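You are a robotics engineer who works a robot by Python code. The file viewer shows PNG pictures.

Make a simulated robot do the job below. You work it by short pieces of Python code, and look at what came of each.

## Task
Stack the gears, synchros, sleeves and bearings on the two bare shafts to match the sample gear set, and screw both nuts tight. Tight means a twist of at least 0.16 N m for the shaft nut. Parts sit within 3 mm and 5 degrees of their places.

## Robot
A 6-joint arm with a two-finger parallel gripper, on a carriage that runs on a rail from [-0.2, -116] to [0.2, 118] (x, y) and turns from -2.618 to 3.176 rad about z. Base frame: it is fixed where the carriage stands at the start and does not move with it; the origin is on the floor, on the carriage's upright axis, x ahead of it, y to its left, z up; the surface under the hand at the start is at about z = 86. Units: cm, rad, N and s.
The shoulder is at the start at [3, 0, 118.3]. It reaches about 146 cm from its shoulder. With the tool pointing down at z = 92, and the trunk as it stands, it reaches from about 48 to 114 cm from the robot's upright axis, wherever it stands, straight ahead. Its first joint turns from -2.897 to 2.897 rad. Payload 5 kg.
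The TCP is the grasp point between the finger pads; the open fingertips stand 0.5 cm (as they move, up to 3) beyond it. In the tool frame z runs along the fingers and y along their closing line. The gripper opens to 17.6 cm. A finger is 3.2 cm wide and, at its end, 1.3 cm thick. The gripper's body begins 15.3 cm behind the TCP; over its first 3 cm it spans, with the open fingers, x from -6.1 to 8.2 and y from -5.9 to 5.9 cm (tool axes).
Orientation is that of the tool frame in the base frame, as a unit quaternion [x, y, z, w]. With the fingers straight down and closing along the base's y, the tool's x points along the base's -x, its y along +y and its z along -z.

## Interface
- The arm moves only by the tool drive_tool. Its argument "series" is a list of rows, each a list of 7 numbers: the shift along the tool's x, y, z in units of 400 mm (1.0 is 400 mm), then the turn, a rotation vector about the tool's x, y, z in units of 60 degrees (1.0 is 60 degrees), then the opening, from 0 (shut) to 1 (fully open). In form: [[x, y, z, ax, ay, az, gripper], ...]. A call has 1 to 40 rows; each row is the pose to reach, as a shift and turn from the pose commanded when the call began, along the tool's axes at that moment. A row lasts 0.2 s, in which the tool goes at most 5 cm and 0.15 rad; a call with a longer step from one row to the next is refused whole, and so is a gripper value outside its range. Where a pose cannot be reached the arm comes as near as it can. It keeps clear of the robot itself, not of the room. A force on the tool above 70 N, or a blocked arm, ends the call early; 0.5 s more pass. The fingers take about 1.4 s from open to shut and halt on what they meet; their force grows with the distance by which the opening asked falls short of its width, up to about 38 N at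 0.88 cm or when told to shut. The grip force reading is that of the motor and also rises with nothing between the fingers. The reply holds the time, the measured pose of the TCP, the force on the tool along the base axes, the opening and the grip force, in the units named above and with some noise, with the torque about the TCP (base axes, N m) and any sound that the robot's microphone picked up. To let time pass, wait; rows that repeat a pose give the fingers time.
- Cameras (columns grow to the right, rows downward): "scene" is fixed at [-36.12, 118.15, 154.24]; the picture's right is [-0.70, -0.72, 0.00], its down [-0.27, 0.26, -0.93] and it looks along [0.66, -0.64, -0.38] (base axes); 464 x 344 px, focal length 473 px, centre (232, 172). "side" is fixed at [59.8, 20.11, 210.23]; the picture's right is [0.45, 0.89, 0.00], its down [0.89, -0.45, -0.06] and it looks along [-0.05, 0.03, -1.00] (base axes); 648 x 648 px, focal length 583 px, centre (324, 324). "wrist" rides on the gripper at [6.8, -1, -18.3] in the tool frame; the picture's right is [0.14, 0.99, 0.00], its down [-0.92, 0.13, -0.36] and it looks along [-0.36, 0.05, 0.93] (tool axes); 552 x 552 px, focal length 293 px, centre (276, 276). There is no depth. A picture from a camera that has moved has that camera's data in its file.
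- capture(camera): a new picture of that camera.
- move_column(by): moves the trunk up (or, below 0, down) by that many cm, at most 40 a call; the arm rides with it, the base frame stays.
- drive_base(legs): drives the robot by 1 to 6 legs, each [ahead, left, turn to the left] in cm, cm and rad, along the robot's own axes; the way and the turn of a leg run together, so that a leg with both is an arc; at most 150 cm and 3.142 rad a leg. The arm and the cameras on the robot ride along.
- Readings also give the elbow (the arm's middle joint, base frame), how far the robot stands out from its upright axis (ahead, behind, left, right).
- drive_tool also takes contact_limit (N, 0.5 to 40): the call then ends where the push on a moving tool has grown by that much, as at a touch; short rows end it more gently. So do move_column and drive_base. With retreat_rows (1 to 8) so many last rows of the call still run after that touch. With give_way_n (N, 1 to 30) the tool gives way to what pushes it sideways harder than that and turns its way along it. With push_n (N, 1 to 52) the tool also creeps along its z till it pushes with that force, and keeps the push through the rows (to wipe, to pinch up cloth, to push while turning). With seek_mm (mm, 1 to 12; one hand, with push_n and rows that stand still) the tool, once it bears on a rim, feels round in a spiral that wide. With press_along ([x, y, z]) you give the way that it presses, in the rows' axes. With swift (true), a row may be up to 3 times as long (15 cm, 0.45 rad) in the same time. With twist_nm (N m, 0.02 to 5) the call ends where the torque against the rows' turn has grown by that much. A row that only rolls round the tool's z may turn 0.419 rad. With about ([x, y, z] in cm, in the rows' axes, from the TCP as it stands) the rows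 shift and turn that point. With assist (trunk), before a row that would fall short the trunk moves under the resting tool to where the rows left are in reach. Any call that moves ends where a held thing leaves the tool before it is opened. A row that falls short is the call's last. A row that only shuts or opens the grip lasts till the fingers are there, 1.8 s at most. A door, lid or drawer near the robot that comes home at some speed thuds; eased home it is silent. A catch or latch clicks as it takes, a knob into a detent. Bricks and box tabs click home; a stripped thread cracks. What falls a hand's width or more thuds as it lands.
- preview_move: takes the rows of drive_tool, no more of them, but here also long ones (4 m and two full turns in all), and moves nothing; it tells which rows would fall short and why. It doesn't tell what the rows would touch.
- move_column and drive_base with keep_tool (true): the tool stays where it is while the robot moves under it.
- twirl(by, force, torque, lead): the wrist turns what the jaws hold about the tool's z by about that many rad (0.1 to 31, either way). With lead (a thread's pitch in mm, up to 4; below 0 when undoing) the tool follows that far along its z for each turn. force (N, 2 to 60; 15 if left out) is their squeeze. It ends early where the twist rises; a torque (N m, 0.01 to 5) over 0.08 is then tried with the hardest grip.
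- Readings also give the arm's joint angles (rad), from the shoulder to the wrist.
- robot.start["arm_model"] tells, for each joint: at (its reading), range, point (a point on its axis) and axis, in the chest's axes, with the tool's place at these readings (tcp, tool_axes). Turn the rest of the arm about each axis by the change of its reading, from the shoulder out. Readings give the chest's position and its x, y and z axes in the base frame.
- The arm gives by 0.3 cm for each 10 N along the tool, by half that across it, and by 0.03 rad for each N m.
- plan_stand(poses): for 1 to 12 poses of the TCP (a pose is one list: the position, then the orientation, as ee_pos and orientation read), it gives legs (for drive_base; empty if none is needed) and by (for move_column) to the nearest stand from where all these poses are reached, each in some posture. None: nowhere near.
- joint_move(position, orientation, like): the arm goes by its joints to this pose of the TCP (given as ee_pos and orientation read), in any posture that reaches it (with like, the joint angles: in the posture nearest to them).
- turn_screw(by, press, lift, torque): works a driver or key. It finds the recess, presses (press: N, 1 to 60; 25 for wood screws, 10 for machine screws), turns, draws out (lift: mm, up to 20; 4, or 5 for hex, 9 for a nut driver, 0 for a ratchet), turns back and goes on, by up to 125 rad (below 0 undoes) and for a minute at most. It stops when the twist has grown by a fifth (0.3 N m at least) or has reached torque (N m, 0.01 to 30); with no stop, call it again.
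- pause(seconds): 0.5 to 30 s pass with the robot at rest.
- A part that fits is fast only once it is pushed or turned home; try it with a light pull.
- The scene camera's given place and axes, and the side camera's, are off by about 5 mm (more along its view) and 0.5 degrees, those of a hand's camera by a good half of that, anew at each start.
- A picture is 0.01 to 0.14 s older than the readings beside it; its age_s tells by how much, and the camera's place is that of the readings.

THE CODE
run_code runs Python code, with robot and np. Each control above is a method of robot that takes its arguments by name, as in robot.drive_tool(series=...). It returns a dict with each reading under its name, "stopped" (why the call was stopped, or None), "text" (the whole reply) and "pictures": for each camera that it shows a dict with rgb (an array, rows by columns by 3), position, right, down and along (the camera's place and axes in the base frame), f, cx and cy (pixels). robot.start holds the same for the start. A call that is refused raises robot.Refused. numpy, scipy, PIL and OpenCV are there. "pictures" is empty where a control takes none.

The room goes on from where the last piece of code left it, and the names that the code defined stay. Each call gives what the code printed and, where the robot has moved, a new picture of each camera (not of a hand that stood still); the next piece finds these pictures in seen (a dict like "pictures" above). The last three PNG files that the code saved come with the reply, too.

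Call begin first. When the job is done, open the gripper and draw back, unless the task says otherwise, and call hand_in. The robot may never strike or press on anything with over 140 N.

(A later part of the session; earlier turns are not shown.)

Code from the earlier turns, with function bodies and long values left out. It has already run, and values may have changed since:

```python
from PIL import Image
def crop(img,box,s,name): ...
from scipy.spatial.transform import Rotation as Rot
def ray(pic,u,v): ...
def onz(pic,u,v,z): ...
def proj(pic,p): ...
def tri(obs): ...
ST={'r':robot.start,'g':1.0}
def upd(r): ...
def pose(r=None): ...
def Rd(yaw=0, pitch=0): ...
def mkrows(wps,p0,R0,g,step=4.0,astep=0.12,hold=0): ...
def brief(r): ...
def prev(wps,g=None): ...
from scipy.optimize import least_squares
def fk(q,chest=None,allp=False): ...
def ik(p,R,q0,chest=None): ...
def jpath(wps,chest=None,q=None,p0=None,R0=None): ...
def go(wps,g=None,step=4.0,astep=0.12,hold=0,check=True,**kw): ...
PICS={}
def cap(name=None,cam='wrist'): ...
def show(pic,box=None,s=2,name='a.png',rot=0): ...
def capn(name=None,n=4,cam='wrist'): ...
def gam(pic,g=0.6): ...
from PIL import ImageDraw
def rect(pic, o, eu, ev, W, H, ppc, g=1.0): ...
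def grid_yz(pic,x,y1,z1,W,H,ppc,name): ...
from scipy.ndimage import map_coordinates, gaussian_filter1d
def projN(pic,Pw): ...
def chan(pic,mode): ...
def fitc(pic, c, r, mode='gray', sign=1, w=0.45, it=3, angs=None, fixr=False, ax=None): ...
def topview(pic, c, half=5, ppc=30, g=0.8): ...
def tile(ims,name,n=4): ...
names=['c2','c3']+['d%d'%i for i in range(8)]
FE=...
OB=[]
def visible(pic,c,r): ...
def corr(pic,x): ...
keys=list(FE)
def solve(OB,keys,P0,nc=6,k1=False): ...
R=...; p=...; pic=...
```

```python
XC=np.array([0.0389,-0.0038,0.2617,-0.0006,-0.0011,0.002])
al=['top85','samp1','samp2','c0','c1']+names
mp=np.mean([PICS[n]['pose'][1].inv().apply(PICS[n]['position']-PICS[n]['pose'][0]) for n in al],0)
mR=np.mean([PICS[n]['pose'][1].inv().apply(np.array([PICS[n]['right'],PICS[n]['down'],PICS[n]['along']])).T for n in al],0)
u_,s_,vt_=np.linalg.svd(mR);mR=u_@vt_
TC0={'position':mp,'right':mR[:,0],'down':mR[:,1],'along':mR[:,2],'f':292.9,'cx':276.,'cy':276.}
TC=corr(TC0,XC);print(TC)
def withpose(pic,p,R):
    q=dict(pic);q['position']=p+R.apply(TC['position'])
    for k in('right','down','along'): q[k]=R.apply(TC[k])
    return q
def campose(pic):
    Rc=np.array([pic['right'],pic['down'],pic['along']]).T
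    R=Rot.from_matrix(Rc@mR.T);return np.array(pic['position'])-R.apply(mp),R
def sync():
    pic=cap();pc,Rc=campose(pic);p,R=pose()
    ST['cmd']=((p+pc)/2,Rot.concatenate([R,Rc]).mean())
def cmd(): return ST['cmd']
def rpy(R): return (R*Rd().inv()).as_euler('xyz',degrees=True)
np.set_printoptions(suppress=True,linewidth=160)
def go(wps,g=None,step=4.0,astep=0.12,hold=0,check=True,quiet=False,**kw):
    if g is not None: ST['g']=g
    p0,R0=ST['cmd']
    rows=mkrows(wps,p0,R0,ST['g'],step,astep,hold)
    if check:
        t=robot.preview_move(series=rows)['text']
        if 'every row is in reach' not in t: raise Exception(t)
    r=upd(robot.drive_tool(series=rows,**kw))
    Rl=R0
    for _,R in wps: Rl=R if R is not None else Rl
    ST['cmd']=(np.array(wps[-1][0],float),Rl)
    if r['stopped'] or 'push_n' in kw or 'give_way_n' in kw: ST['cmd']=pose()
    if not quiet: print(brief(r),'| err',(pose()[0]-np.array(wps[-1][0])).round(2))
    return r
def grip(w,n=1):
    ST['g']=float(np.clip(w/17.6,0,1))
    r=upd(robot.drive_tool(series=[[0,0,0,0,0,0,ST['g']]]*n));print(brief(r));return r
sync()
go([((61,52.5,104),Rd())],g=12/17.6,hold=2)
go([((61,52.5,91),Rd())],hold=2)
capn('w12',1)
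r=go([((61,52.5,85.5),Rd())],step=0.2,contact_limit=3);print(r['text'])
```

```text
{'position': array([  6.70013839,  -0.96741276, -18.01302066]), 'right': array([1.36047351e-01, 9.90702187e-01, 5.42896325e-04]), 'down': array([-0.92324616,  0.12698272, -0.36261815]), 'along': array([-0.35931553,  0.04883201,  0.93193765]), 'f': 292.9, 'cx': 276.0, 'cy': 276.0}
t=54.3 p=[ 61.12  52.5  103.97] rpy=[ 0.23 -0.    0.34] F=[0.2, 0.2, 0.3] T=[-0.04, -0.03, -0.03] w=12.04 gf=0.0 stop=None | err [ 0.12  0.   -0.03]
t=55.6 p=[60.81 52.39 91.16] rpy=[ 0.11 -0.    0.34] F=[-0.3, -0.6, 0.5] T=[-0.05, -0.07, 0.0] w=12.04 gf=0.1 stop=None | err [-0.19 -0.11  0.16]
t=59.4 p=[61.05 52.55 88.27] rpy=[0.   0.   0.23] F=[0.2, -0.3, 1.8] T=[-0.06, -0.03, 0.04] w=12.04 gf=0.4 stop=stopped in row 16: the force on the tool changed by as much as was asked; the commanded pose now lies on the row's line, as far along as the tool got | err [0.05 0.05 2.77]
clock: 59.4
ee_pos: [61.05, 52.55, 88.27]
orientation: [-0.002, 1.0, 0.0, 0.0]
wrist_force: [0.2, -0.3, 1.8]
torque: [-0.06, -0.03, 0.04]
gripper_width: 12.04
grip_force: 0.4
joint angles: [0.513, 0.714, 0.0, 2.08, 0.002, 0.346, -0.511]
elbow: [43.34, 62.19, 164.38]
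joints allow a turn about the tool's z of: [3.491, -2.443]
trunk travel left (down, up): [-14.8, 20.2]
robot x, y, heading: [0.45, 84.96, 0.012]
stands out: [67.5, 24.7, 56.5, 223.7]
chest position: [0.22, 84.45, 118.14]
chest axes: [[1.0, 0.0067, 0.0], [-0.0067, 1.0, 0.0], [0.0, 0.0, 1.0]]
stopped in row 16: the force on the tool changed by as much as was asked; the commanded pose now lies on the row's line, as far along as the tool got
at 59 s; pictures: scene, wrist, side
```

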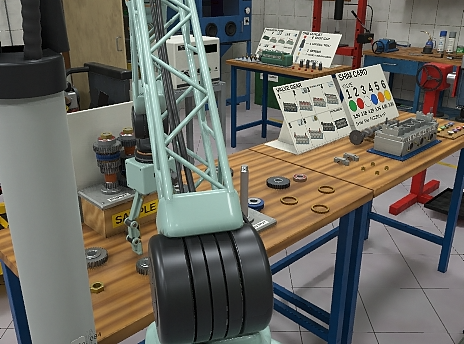

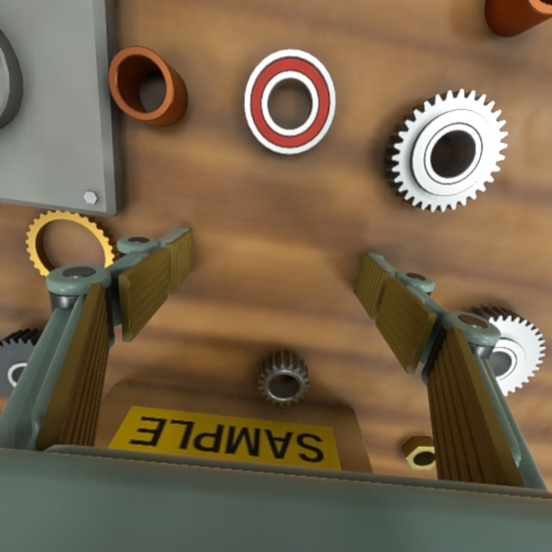

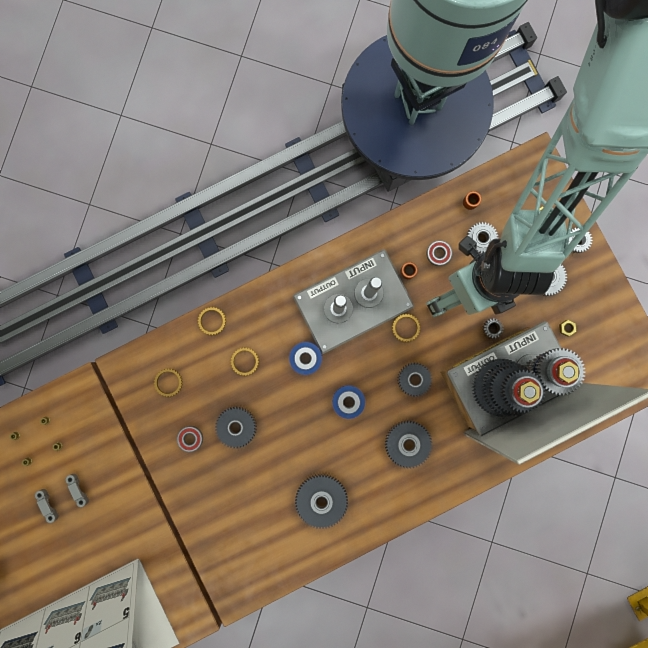

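```python
sync();print(cmd()[0]);capn('t12',2)
TOUCH={12:cmd()[0][2]}
for w in (9,6.5,4,2.5):
    go([((61,52.5,90.2),Rd())],quiet=True);grip(w,2)
    r=go([((61,52.5,87),Rd())],step=0.1,contact_limit=2.5)
    sync();TOUCH[w]=cmd()[0][2];capn('t%g'%w,2);print(w,cmd()[0])
go([((61,52.5,91),Rd())],hold=1)
show(PICS['t12'],(360,60,540,240),5,'a.png');show(PICS['t4'],(150,150,400,400),4,'b.png')
```

```text
[61.02935374 52.52322712 88.31700056]
t=60.9 p=[60.95 52.48 90.15] rpy=[ 0.   -0.11 -0.34] F=[0.7, 0.5, 0.3] T=[0.02, -0.01, 0.0] w=8.97 gf=0.0 stop=None
t=64.5 p=[60.96 52.45 88.67] rpy=[ 0.    0.   -0.34] F=[0.4, 0.6, 0.7] T=[0.03, 0.01, 0.03] w=8.97 gf=0.0 stop=stopped in row 15: the force on the tool changed by as much as was asked; the commanded pose now lies on the row's line, as far along as the tool got | err [-0.04 -0.05  1.67]
9 [60.88986477 52.51203196 88.71687791]
t=66.0 p=[61.05 52.53 90.31] rpy=[0.   0.   0.11] F=[-0.3, 0.0, -0.8] T=[-0.02, -0.02, 0.03] w=6.41 gf=0.0 stop=None
t=69.7 p=[61.06 52.53 88.93] rpy=[0.   0.   0.11] F=[-0.4, -0.3, 0.1] T=[0.02, -0.02, 0.0] w=6.41 gf=0.1 stop=stopped in row 16: the force on the tool changed by as much as was asked; the commanded pose now lies on the row's line, as far along as the tool got | err [0.06 0.03 1.93]
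6.5 [61.05165907 52.53054024 88.92103414]
t=71.7 p=[61.08 52.49 90.22] rpy=[-0.11  0.11 -0.23] F=[0.2, -1.1, -0.4] T=[-0.01, 0.02, 0.02] w=3.92 gf=0.0 stop=None
t=75.2 p=[60.93 52.33 88.93] rpy=[-0.11  0.11 -0.23] F=[0.0, 0.5, 0.2] T=[0.01, -0.02, -0.02] w=3.96 gf=0.1 stop=stopped in row 15: the force on the tool changed by as much as was asked; the commanded pose now lies on the row's line, as far along as the tool got | err [-0.07 -0.17  1.93]
4 [60.89745329 52.31850342 88.97726957]
t=77.0 p=[61.07 52.52 90.33] rpy=[-0.23  0.23  0.23] F=[-1.0, 1.3, -0.7] T=[0.02, -0.05, 0.04] w=2.51 gf=0.0 stop=None
t=80.5 p=[60.99 52.7  88.99] rpy=[-0.23  0.23  0.23] F=[0.2, -0.7, -0.2] T=[0.01, -0.02, 0.02] w=2.51 gf=0.2 stop=stopped in row 15: the force on the tool changed by as much as was asked; the commanded pose now lies on the row's line, as far along as the tool got | err [-0.01  0.2   1.99]
2.5 [61.02244962 52.67052947 88.94090587]
t=81.3 p=[60.9  52.35 90.93] rpy=[ 0.34 -0.23 -0.23] F=[0.2, 0.1, -0.5] T=[-0.01, -0.04, 0.02] w=2.51 gf=0.0 stop=None | err [-0.1  -0.15 -0.07]
at 81 s; pictures: scene, wrist, side, a.png, b.png
```

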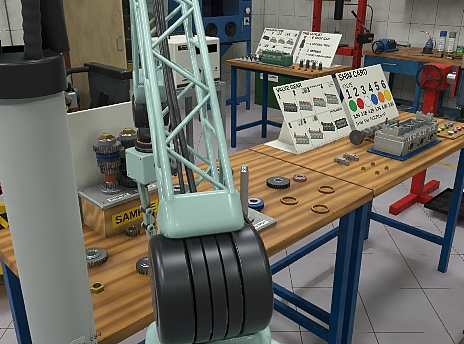

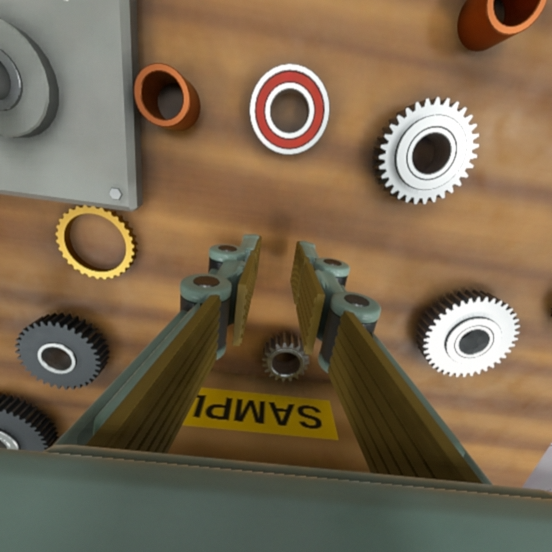

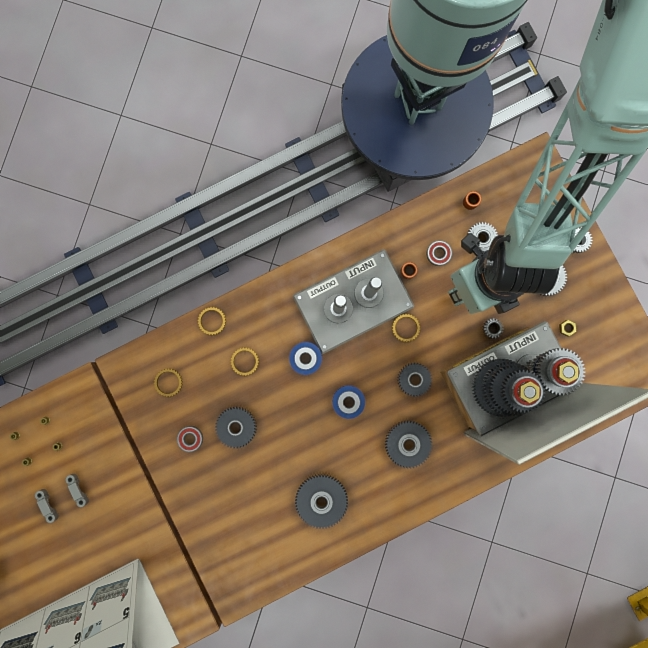

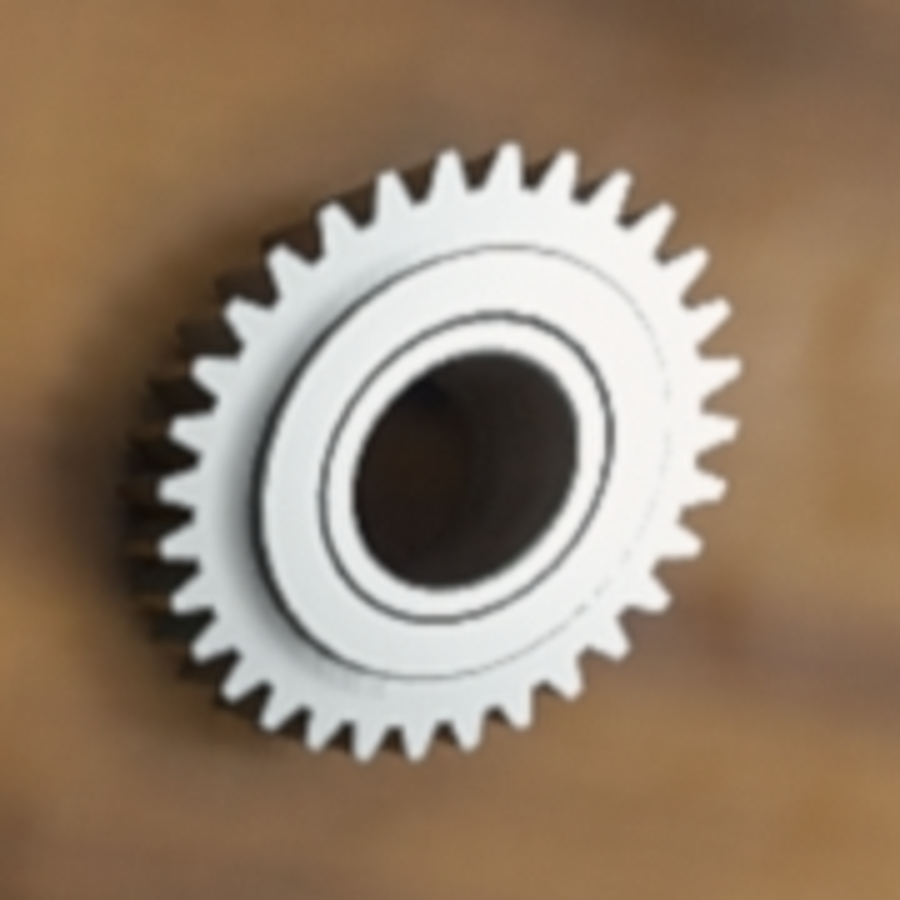

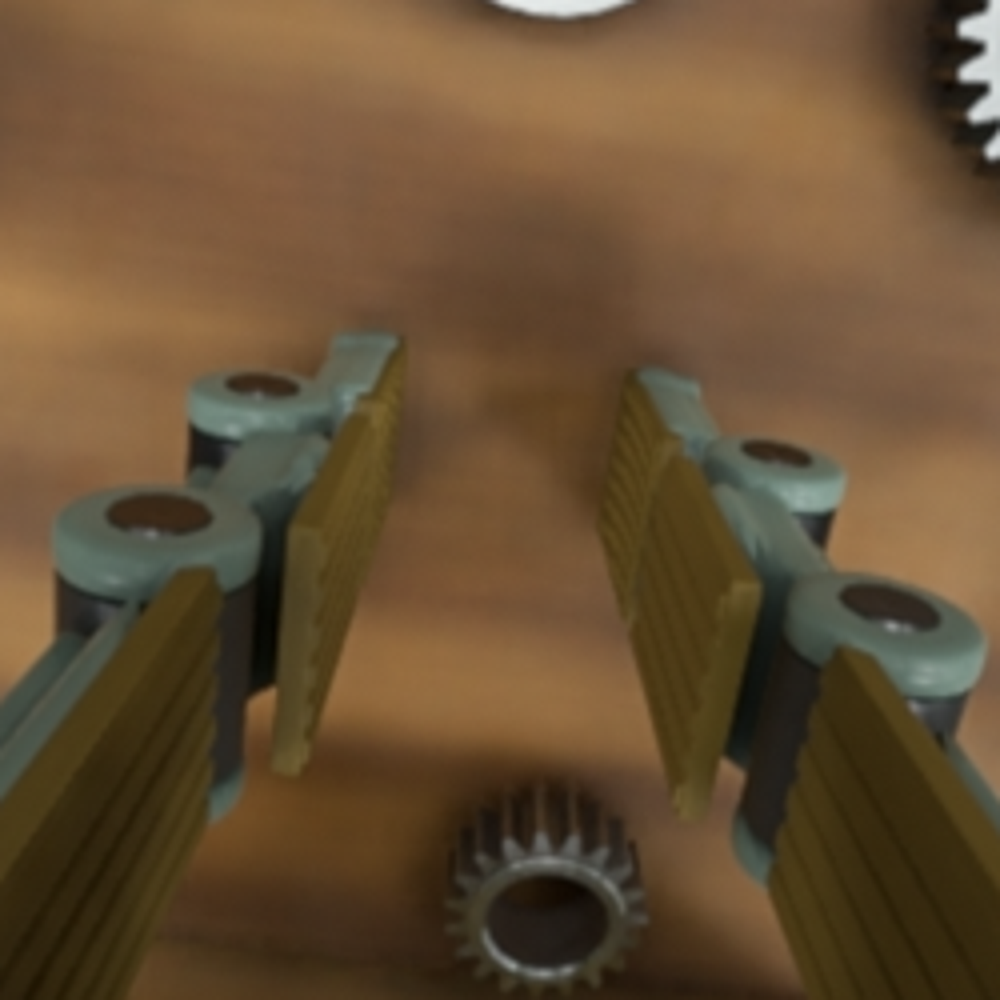

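```python
def tipz(w): # TCP height at which the tips touch the table
    return float(np.interp(w,[0,2.5,4,6.5,9,12,15,17.6],[88.93,88.95,88.95,88.89,88.68,88.3,87.55,86.45]))
def W(n):
    pic=PICS[n] if isinstance(n,str) else n
    return corr(pic,XC)
def overlay(pic,circles,box,s,name=None,g=0.8):
    im=Image.fromarray((255*(np.clip(np.asarray(pic['rgb'],float),0,255)/255)**g).astype(np.uint8)).crop(box)
    im=im.resize((int(im.width*s),int(im.height*s)),Image.BICUBIC);d=ImageDraw.Draw(im)
    for c,r in circles:
        th=np.linspace(0,2*np.pi,73);Pw=np.array(c)+np.c_[np.cos(th),np.sin(th),0*th]*r
        U,V=projN(pic,Pw)
        for u,v in zip(U,V): 
            x,y=(u-box[0])*s,(v-box[1])*s;d.ellipse([x-1,y-1,x+1,y+1],fill=(0,255,0))
    if name: im.save(name)
    return np.asarray(im)
ims=[]
for n in ('t12','t4'):
    ims.append(topview(W(n),(52.39,61.33,88.0),4.5,60))
for n in ('t4','t2.5'):
    ims.append(topview(W(n),(66.06,69.69,88.0),4.5,60))
tile(ims,'a.png',2)
show(gam(PICS['samp2'],0.6),(160,315,340,395),7,'b.png',rot=180)
show(gam(PICS['t2.5'],0.8),(420,280,552,400),8,'c.png',rot=180)
```

```text
at 81 s; pictures: a.png, b.png, c.png
```

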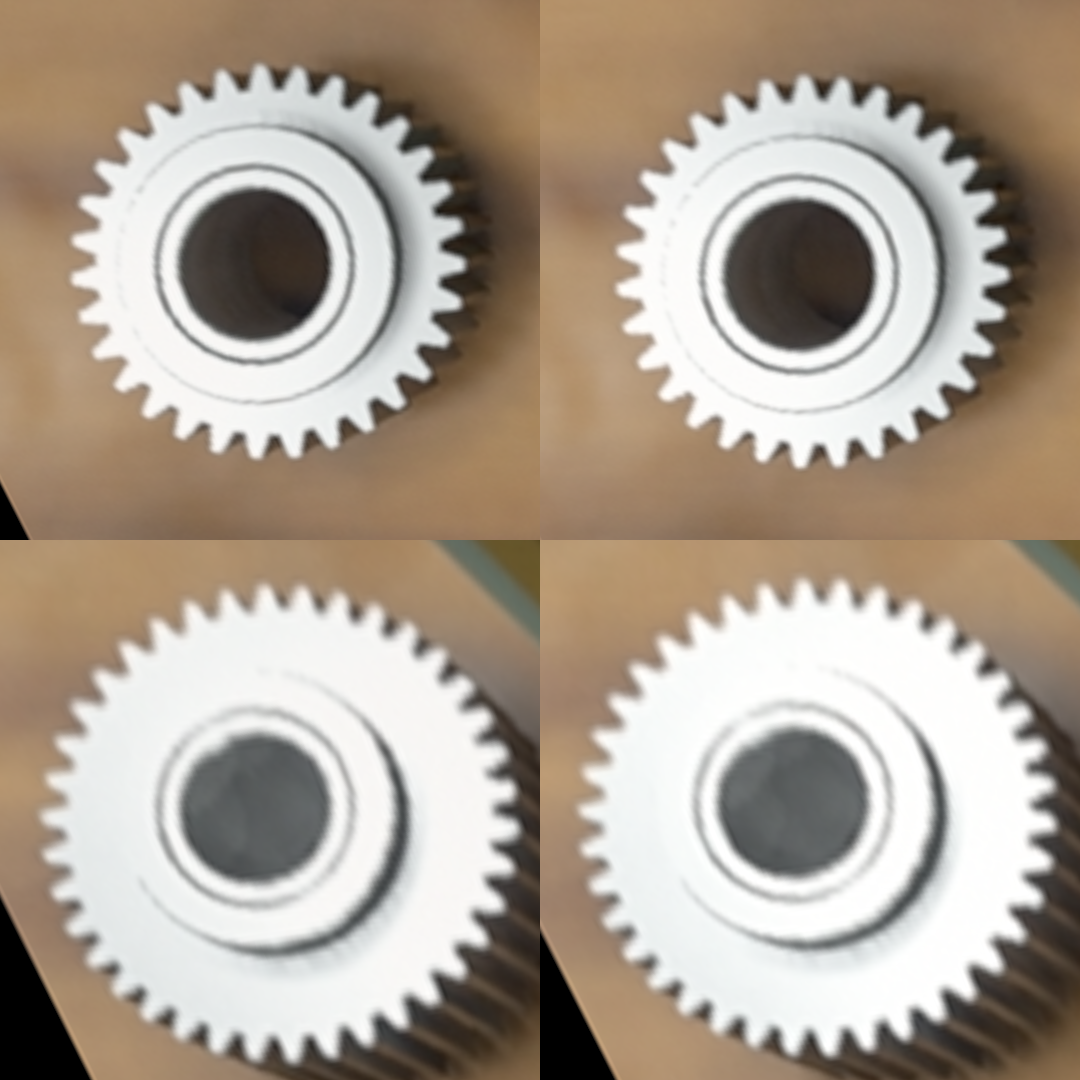

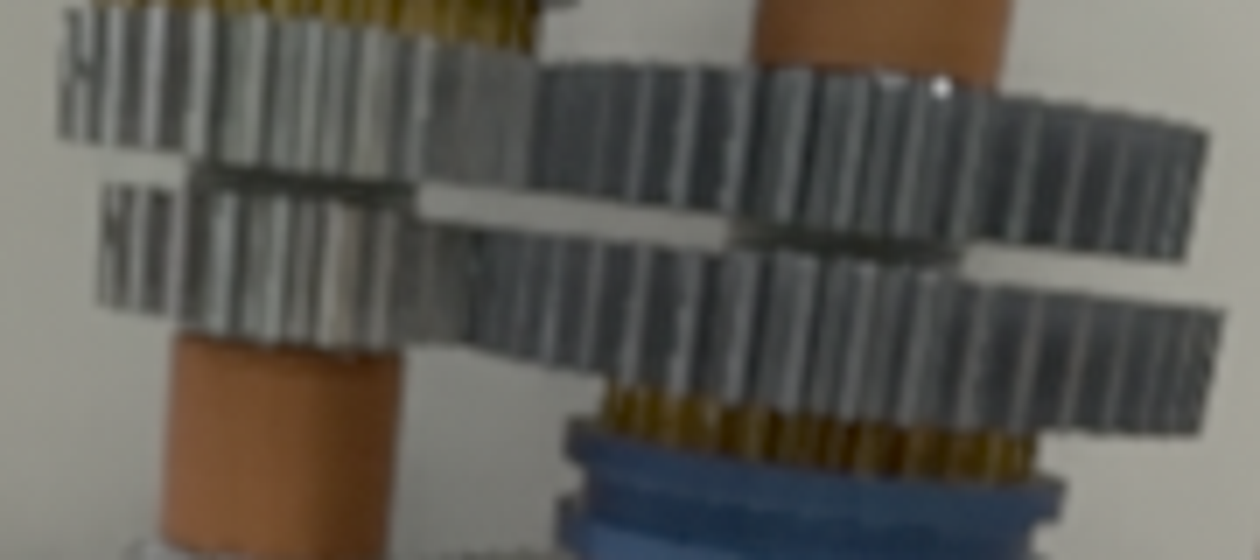

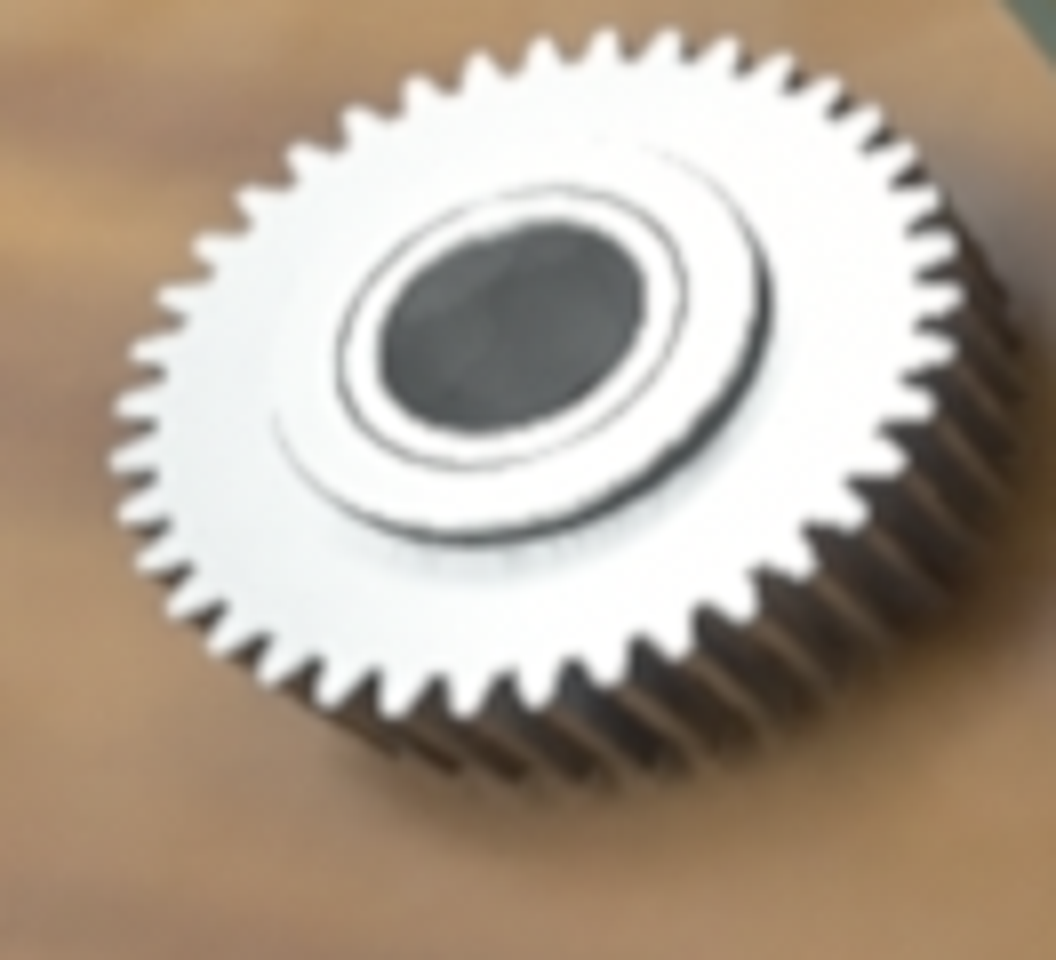

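```python
def base_to(y):
    r=ST['r'];y0=r['chest position'][1];h=np.arctan2(r['chest axes'][0][1],r['chest axes'][0][0])
    r=upd(robot.drive_base(legs=[[0,float(y-y0),0]]));print(brief(r),r['chest position']);sync();return r
go([((61,52.5,114),Rd())],g=1.0,hold=1)
go([((55,40,114),Rd())],hold=3);capn('s0',2)
go([((53,31,112),Rd(-90))],hold=3);capn('s1',2)
go([((53,31,112),Rd(-135))],hold=3);capn('s2',2)
go([((55,31,112),Rd(0))],hold=3);capn('s3',2)
go([((53,31,112),Rd(80))],hold=3);capn('s4',2)
go([((47,31,111),Rd(0))],hold=3);capn('s5',3)
show(PICS['s1'],(150,100,450,400),3.5,'a.png');show(PICS['s5'],(130,130,430,430),3.5,'b.png')
```

```text
t=83.2 p=[ 61.21  52.1  113.96] rpy=[0.   0.11 0.  ] F=[-0.9, -0.6, -0.2] T=[0.06, -0.03, 0.02] w=17.56 gf=0.0 stop=None | err [ 0.21 -0.4  -0.04]
t=84.7 p=[ 55.22  39.85 114.04] rpy=[0.11 0.11 0.  ] F=[-0.1, 0.6, -0.3] T=[-0.02, 0.0, -0.01] w=17.56 gf=0.0 stop=None | err [ 0.22 -0.15  0.04]
t=88.2 p=[ 53.    30.81 111.97] rpy=[ -0.08   0.41 -90.16] F=[-0.4, -0.8, -1.1] T=[0.01, -0.06, -0.01] w=17.56 gf=0.2 stop=None | err [ 0.   -0.19 -0.03]
t=90.3 p=[ 52.99  30.84 111.94] rpy=[  -0.08    0.4  -135.23] F=[0.3, 0.2, 0.4] T=[0.03, 0.02, 0.0] w=17.56 gf=0.1 stop=None | err [-0.01 -0.16 -0.06]
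t=95.0 p=[ 54.83  30.79 111.89] rpy=[0.23 0.11 0.11] F=[0.6, -0.5, 0.0] T=[0.03, 0.02, 0.01] w=17.56 gf=0.3 stop=None | err [-0.17 -0.21 -0.11]
t=98.1 p=[ 52.9   30.82 111.88] rpy=[ 0.09 -0.07 80.02] F=[-0.4, 0.2, -0.4] T=[-0.02, -0.03, -0.02] w=17.56 gf=0.2 stop=None | err [-0.1  -0.18 -0.12]
t=101.2 p=[ 46.99  30.84 110.87] rpy=[ 0.57  0.   -0.11] F=[0.4, -0.4, 0.4] T=[0.0, 0.0, -0.01] w=17.56 gf=0.1 stop=None | err [-0.01 -0.16 -0.13]
at 101 s; pictures: scene, wrist, side, a.png, b.png
```

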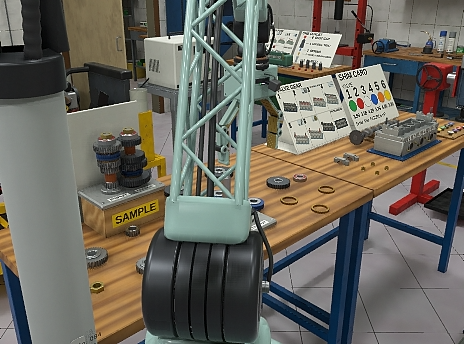

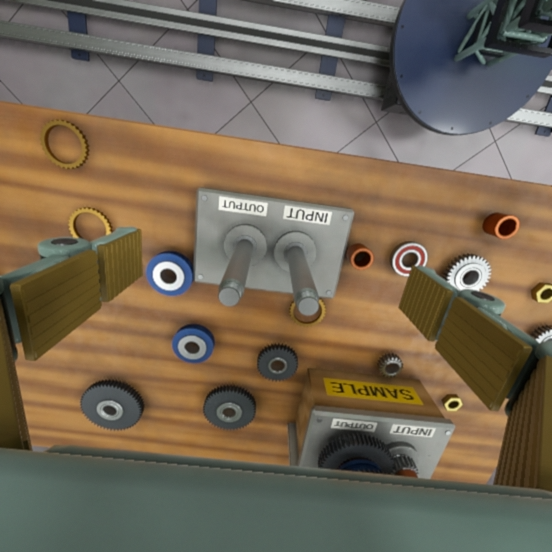

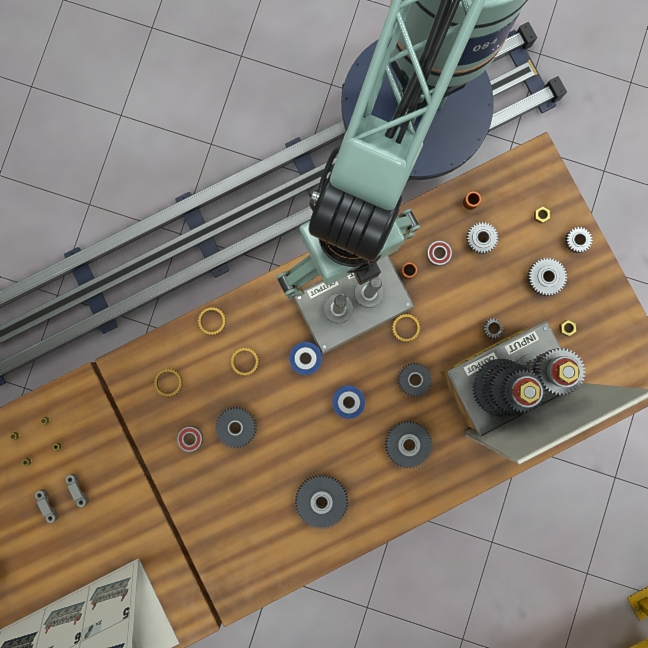

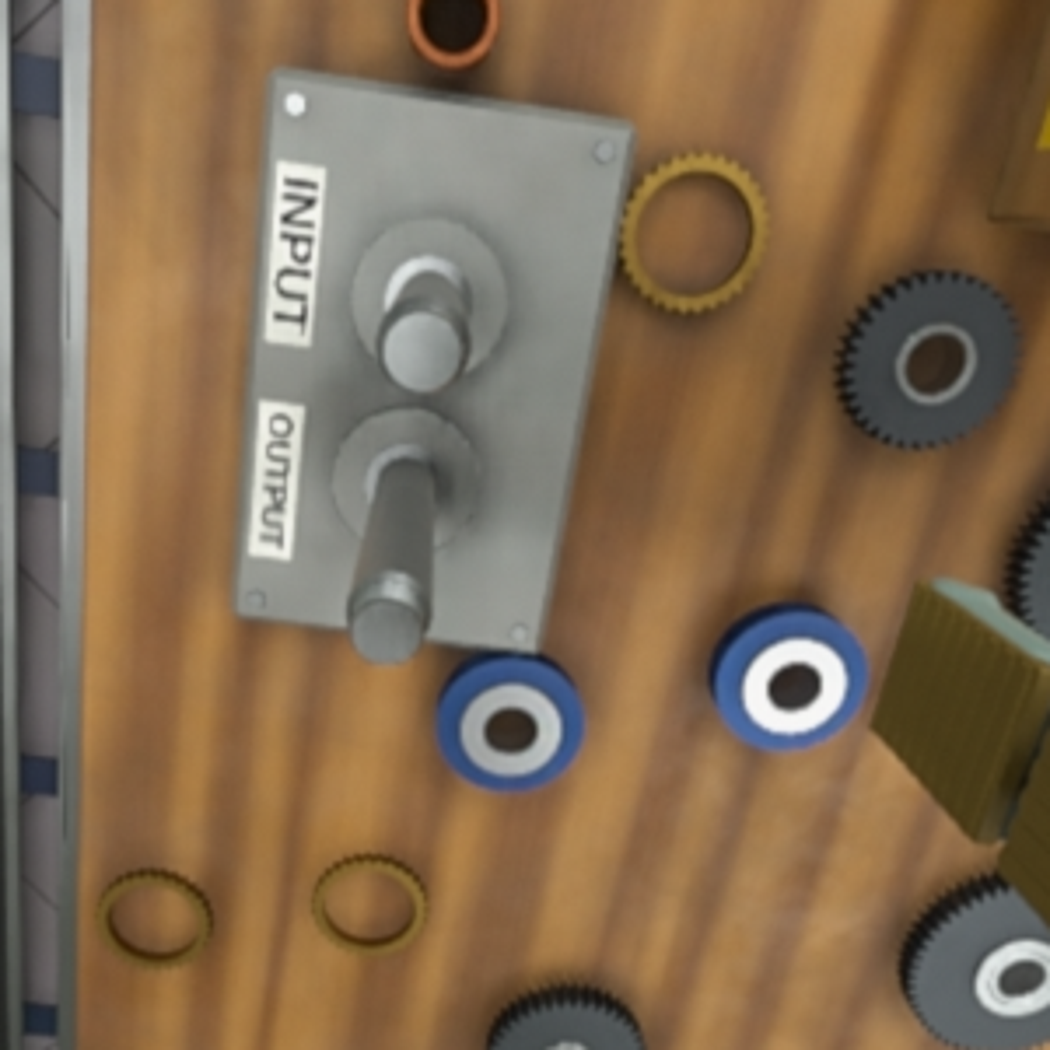

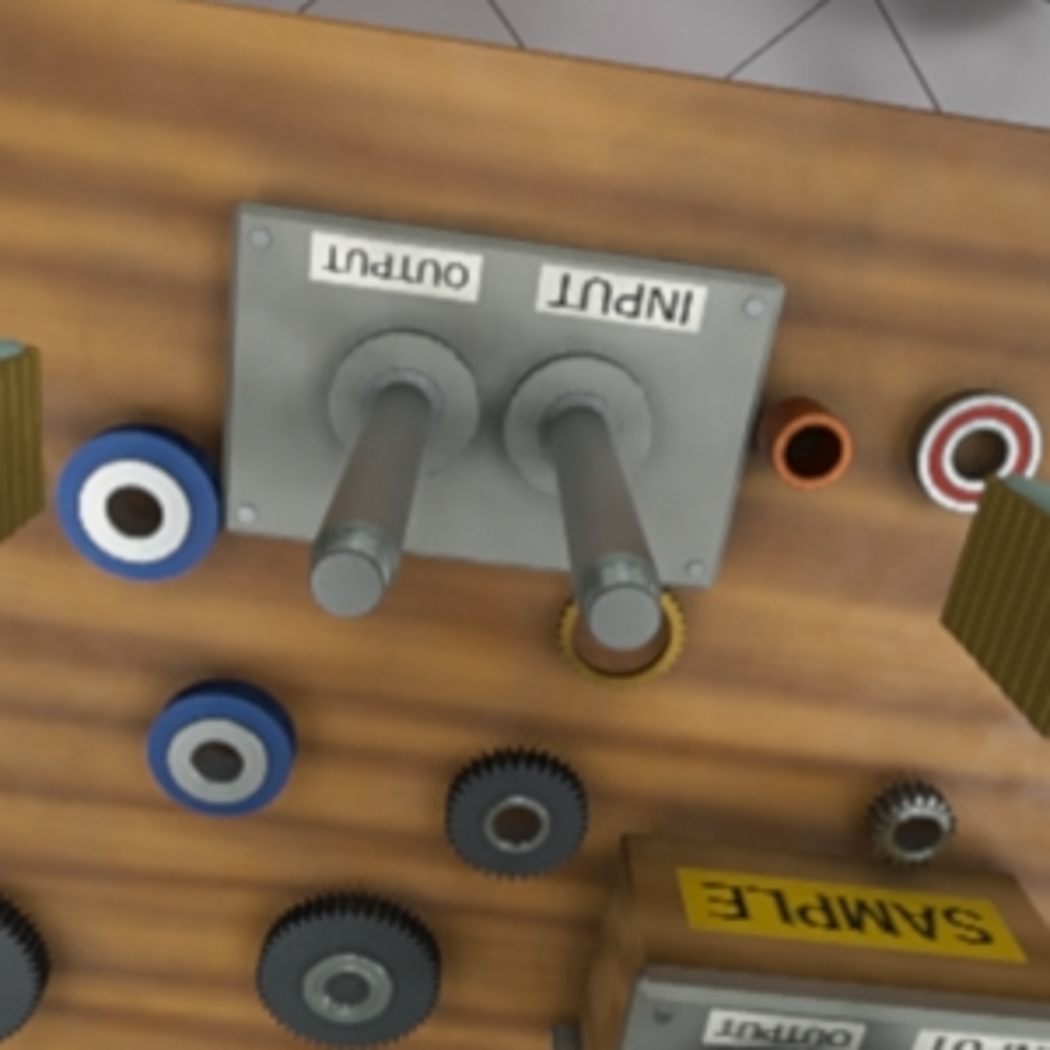

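```python
ims=[]
sn=['s0','s1','s2','s3','s4','s5']
for c in ((52.1,34.4,104.3),(52.1,27.2,104.3)):
    for n in sn: ims.append(topview(W(n),c,2.2,45))
tile(ims,'a.png',6)
ims=[]
for n in sn: ims.append(topview(W(n),(52.1,30.8,87.8),8,25))
tile(ims,'b.png',3)
```

```text
at 101 s; pictures: a.png, b.png
```

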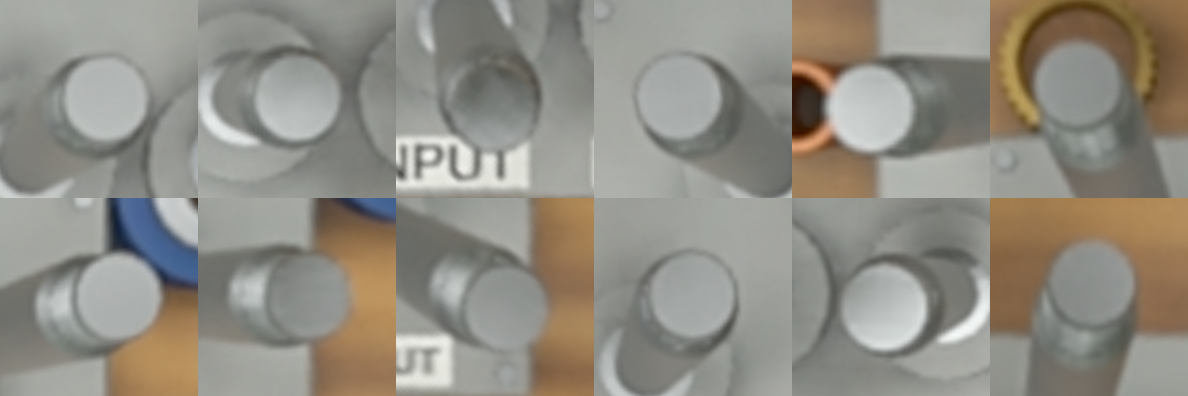

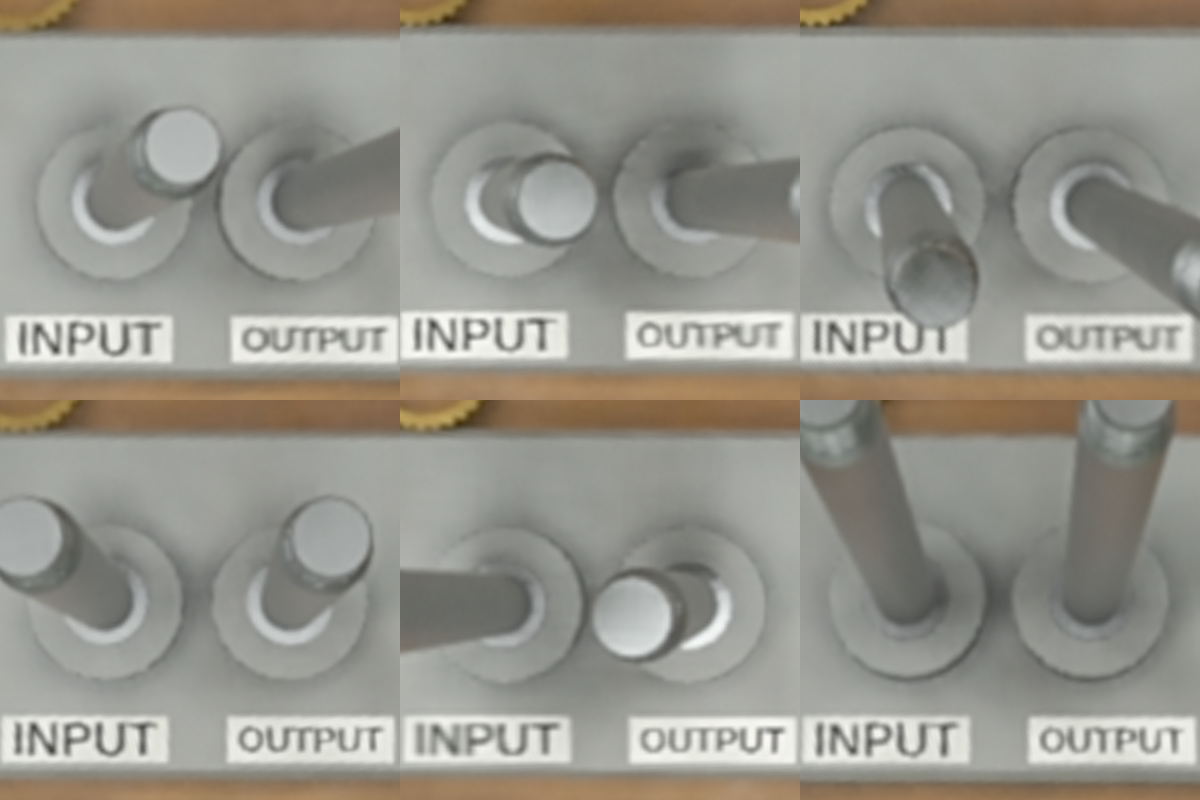

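```python
def fitabs(pic,c,r,w=0.15,it=3,fixr=False,angs=None):
    a=np.asarray(pic['rgb'],float);c=np.array(c,float)
    th=np.radians(np.arange(0,360,5) if angs is None else angs)
    for k in range(it):
        rr=np.arange(r-w,r+w,0.01)
        Pw=c+np.stack([np.cos(th),np.sin(th),0*th],1)[:,None,:]*rr[None,:,None]
        U,V=projN(pic,Pw)
        G=sum(gaussian_filter1d(map_coordinates(a[...,i],[V-0.5,U-0.5],order=3,mode='nearest'),2,axis=1,order=1,mode='nearest')**2 for i in range(3))
        j=G.argmax(1);re=rr[j];ok=(j>1)&(j<len(rr)-2)
        X=re*np.cos(th);Y=re*np.sin(th)
        s=least_squares(lambda x:np.hypot(X[ok]-x[0],Y[ok]-x[1])-(r if fixr else x[2]),[0,0,r],loss='cauchy',f_scale=0.03)
        c=c+np.r_[s.x[:2],0]
        if not fixr: r=s.x[2]
    return c,r,np.median(np.abs(s.fun)),ok.mean()
hp={'in':[(106,98),(99,97),(98,106),(86,96),(78,108),(87,84)],'out':[(119,99),(110,100),(108,110),(98,96),(92,109),(101,85)]}
SH={}
for k,c in (('in',(52.1,34.4,104.3)),('out',(52.1,27.2,104.3))):
    obs=[]
    for n,(u,v) in zip(sn,hp[k]):
        cc=np.array([c[0]-(v-99)/45,c[1]-(u-99)/45,c[2]]);f=fitabs(W(n),cc,0.95)
        print(k,n,cc.round(2),f[0].round(2),round(f[1],2),round(f[2],3),f[3].round(2));obs.append((W(n),*proj(W(n),f[0])))
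    SH[k]=tri(obs);print(k,SH[k].round(3),[ (onz(*o,SH[k][2])-SH[k])[:2].round(2) for o in obs])
for k in SH:
    obs=[]
    for n in sn:
        f=fitabs(W(n),(SH[k][0],SH[k][1],87.8),3.05,w=0.3);obs.append((W(n),*proj(W(n),f[0])));print(f[0].round(2),round(f[1],2),round(f[2],3))
    print('collar',k,tri(obs))
```

```text
in s0 [ 52.12  34.24 104.3 ] [ 52.1   34.26 104.3 ] 0.92 0.01 1.0
in s1 [ 52.14  34.4  104.3 ] [ 52.13  34.4  104.3 ] 0.94 0.009 1.0
in s2 [ 51.94  34.42 104.3 ] [ 51.88  34.41 104.3 ] 1.02 0.027 1.0
in s3 [ 52.17  34.69 104.3 ] [ 52.14  34.7  104.3 ] 0.92 0.01 1.0
in s4 [ 51.9   34.87 104.3 ] [ 51.9   34.88 104.3 ] 0.96 0.01 1.0
in s5 [ 52.43  34.67 104.3 ] [ 52.46  34.67 104.3 ] 0.94 0.01 1.0
in [ 52.018  34.481 105.218] [array([-0.04, -0.07]), array([0.12, 0.02]), array([ 0.05, -0.01]), array([-0.01,  0.05]), array([-0.1 ,  0.01]), array([-0.02, -0.  ])]
out s0 [ 52.1   26.76 104.3 ] [ 52.13  26.77 104.3 ] 0.94 0.01 1.0
out s1 [ 52.08  26.96 104.3 ] [ 52.14  26.98 104.3 ] 0.96 0.028 1.0
out s2 [ 51.86  27.   104.3 ] [ 51.85  26.96 104.3 ] 0.91 0.01 1.0
out s3 [ 52.17  27.22 104.3 ] [ 52.14  27.22 104.3 ] 0.92 0.01 1.0
out s4 [ 51.88  27.36 104.3 ] [ 51.87  27.36 104.3 ] 0.95 0.01 1.0
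out s5 [ 52.41  27.16 104.3 ] [ 52.42  27.14 104.3 ] 0.93 0.01 1.0
out [ 52.014  27.252 105.157] [array([-0.  , -0.11]), array([0.13, 0.07]), array([0.01, 0.01]), array([-0.01,  0.06]), array([-0.12, -0.01]), array([-0.02, -0.03])]
[52.04 34.25 87.8 ] 3.05 0.025
[52.14 34.48 87.8 ] 3.06 0.02
[51.9  34.52 87.8 ] 3.08 0.015
[52.04 34.6  87.8 ] 3.05 0.018
[51.93 34.6  87.8 ] 3.05 0.025
[52.16 34.53 87.8 ] 3.07 0.019
collar in [51.99865612 34.46599667 88.44641554]
[52.   26.92 87.8 ] 3.07 0.028
[52.12 27.16 87.8 ] 3.07 0.038
[51.91 27.2  87.8 ] 3.06 0.03
[52.01 27.24 87.8 ] 3.05 0.02
[51.91 27.27 87.8 ] 3.04 0.02
[52.17 27.22 87.8 ] 3.1 0.02
collar out [51.98364408 27.24842848 88.43245461]
at 101 s; pictures: none, as the robot has not moved
```

```python
cm={'s0':((55,40,114),Rd()),'s1':((53,31,112),Rd(-90)),'s2':((53,31,112),Rd(-135)),'s3':((55,31,112),Rd()),'s4':((53,31,112),Rd(80)),'s5':((47,31,111),Rd())}
uvs={}
for k in SH:
    for n in sn:
        f=fitabs(W(n),SH[k],0.92);uvs[k,n]=proj(W(n),f[0])
for src in ('cam','ee','cmd'):
    def cam(n):
        if src=='cam': return W(n)
        if src=='ee': return withpose(PICS[n],*PICS[n]['pose'])
        return withpose(PICS[n],np.array(cm[n][0],float),cm[n][1])
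    for k in SH:
        obs=[(cam(n),*uvs[k,n]) for n in sn];X=tri(obs);d=np.array([(onz(*o,X[2])-X)[:2] for o in obs])
        print(src,k,X.round(2),d.std(0).round(3),d.round(2).tolist())
```

```text
cam in [ 52.02  34.48 105.22] [0.067 0.035] [[-0.04, -0.07], [0.12, 0.02], [0.05, -0.01], [-0.01, 0.05], [-0.1, 0.01], [-0.02, -0.0]]
cam out [ 52.01  27.25 105.16] [0.07 0.06] [[0.0, -0.11], [0.12, 0.07], [0.02, 0.01], [-0.01, 0.06], [-0.12, -0.01], [-0.01, -0.03]]
ee in [ 52.01  34.49 105.18] [0.058 0.058] [[0.04, -0.11], [-0.02, 0.06], [0.02, 0.06], [-0.12, -0.03], [0.06, 0.01], [0.03, 0.01]]
ee out [ 52.    27.26 105.15] [0.058 0.085] [[0.08, -0.16], [-0.02, 0.1], [-0.0, 0.07], [-0.11, -0.03], [0.05, -0.01], [0.02, 0.01]]
cmd in [ 52.02  34.64 105.29] [0.106 0.052] [[-0.19, -0.1], [-0.03, 0.06], [-0.01, 0.04], [0.06, 0.01], [0.16, 0.03], [0.01, -0.03]]
cmd out [ 52.02  27.42 105.26] [0.092 0.073] [[-0.17, -0.13], [-0.02, 0.11], [-0.02, 0.04], [0.05, 0.01], [0.14, 0.01], [0.04, -0.04]]
at 101 s; pictures: none, as the robot has not moved
```

```python
def best(pic):
    pc,Rc=campose(pic);p,R=pic['pose']
    return (p+pc)/2,Rot.concatenate([R,Rc]).mean()
def W(n):
    pic=PICS[n] if isinstance(n,str) else n
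    return withpose(pic,*best(pic))
SH={'in':np.array([52.01,34.48,105.18]),'out':np.array([52.0,27.26,105.18])}
go([((58,31,118),Rd(0))],hold=1)
base_to(62)
go([((66,10,110),Rd(0))],hold=3);capn('r0',2)
go([((56,4,96),Rd(0))],hold=3);capn('r1',3)
go([((62,-4,96),Rd(-45))],hold=3);capn('r2',3)
go([((76,14,98),Rd(0))],hold=3);capn('r3',3)
go([((72,22,98),Rd(-90))],hold=3);capn('r4',3)
show(PICS['r1'],(0,0,552,450),2,'a.png');show(PICS['r3'],(0,0,552,450),2,'b.png');show(PICS['r2'],(0,0,552,450),2,'c.png')
```

```text
t=102.7 p=[ 57.98  30.8  117.88] rpy=[ 0.11  0.34 -0.11] F=[-1.1, 0.5, -0.3] T=[0.01, -0.01, -0.03] w=17.56 gf=0.0 stop=None | err [-0.02 -0.2  -0.12]
t=104.7 p=[ 57.98   9.03 117.72] rpy=[0.11 0.11 0.  ] F=[-0.5, 0.3, 0.2] T=[0.02, 0.0, 0.02] w=17.56 gf=0.1 stop=None [0.11, 62.64, 118.15]
t=106.0 p=[ 66.04  10.05 110.1 ] rpy=[0.11 0.23 0.11] F=[-0.4, -0.6, -0.9] T=[-0.01, -0.01, 0.0] w=17.56 gf=0.1 stop=None | err [0.04 0.05 0.1 ]
t=107.8 p=[56.08  3.79 96.03] rpy=[0.11 0.11 0.  ] F=[-0.6, -0.2, 0.4] T=[0.0, 0.02, 0.01] w=17.56 gf=0.0 stop=None | err [ 0.08 -0.21  0.03]
t=109.9 p=[62.21 -3.97 95.92] rpy=[  0.04  -0.11 -44.92] F=[-0.4, 0.5, 0.1] T=[-0.01, 0.0, -0.01] w=17.56 gf=0.1 stop=None | err [ 0.21  0.03 -0.08]
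t=112.0 p=[75.87 14.04 98.11] rpy=[-0.11  0.11 -0.11] F=[-0.4, 0.2, 0.1] T=[0.02, -0.01, 0.0] w=17.56 gf=0.1 stop=None | err [-0.13  0.04  0.11]
t=115.5 p=[72.05 22.   98.02] rpy=[  0.   0. -90.] F=[0.0, -0.2, 0.3] T=[-0.01, 0.02, 0.01] w=17.56 gf=0.1 stop=None | err [0.05 0.   0.02]
at 116 s; pictures: scene, wrist, side, a.png, b.png, c.png
```

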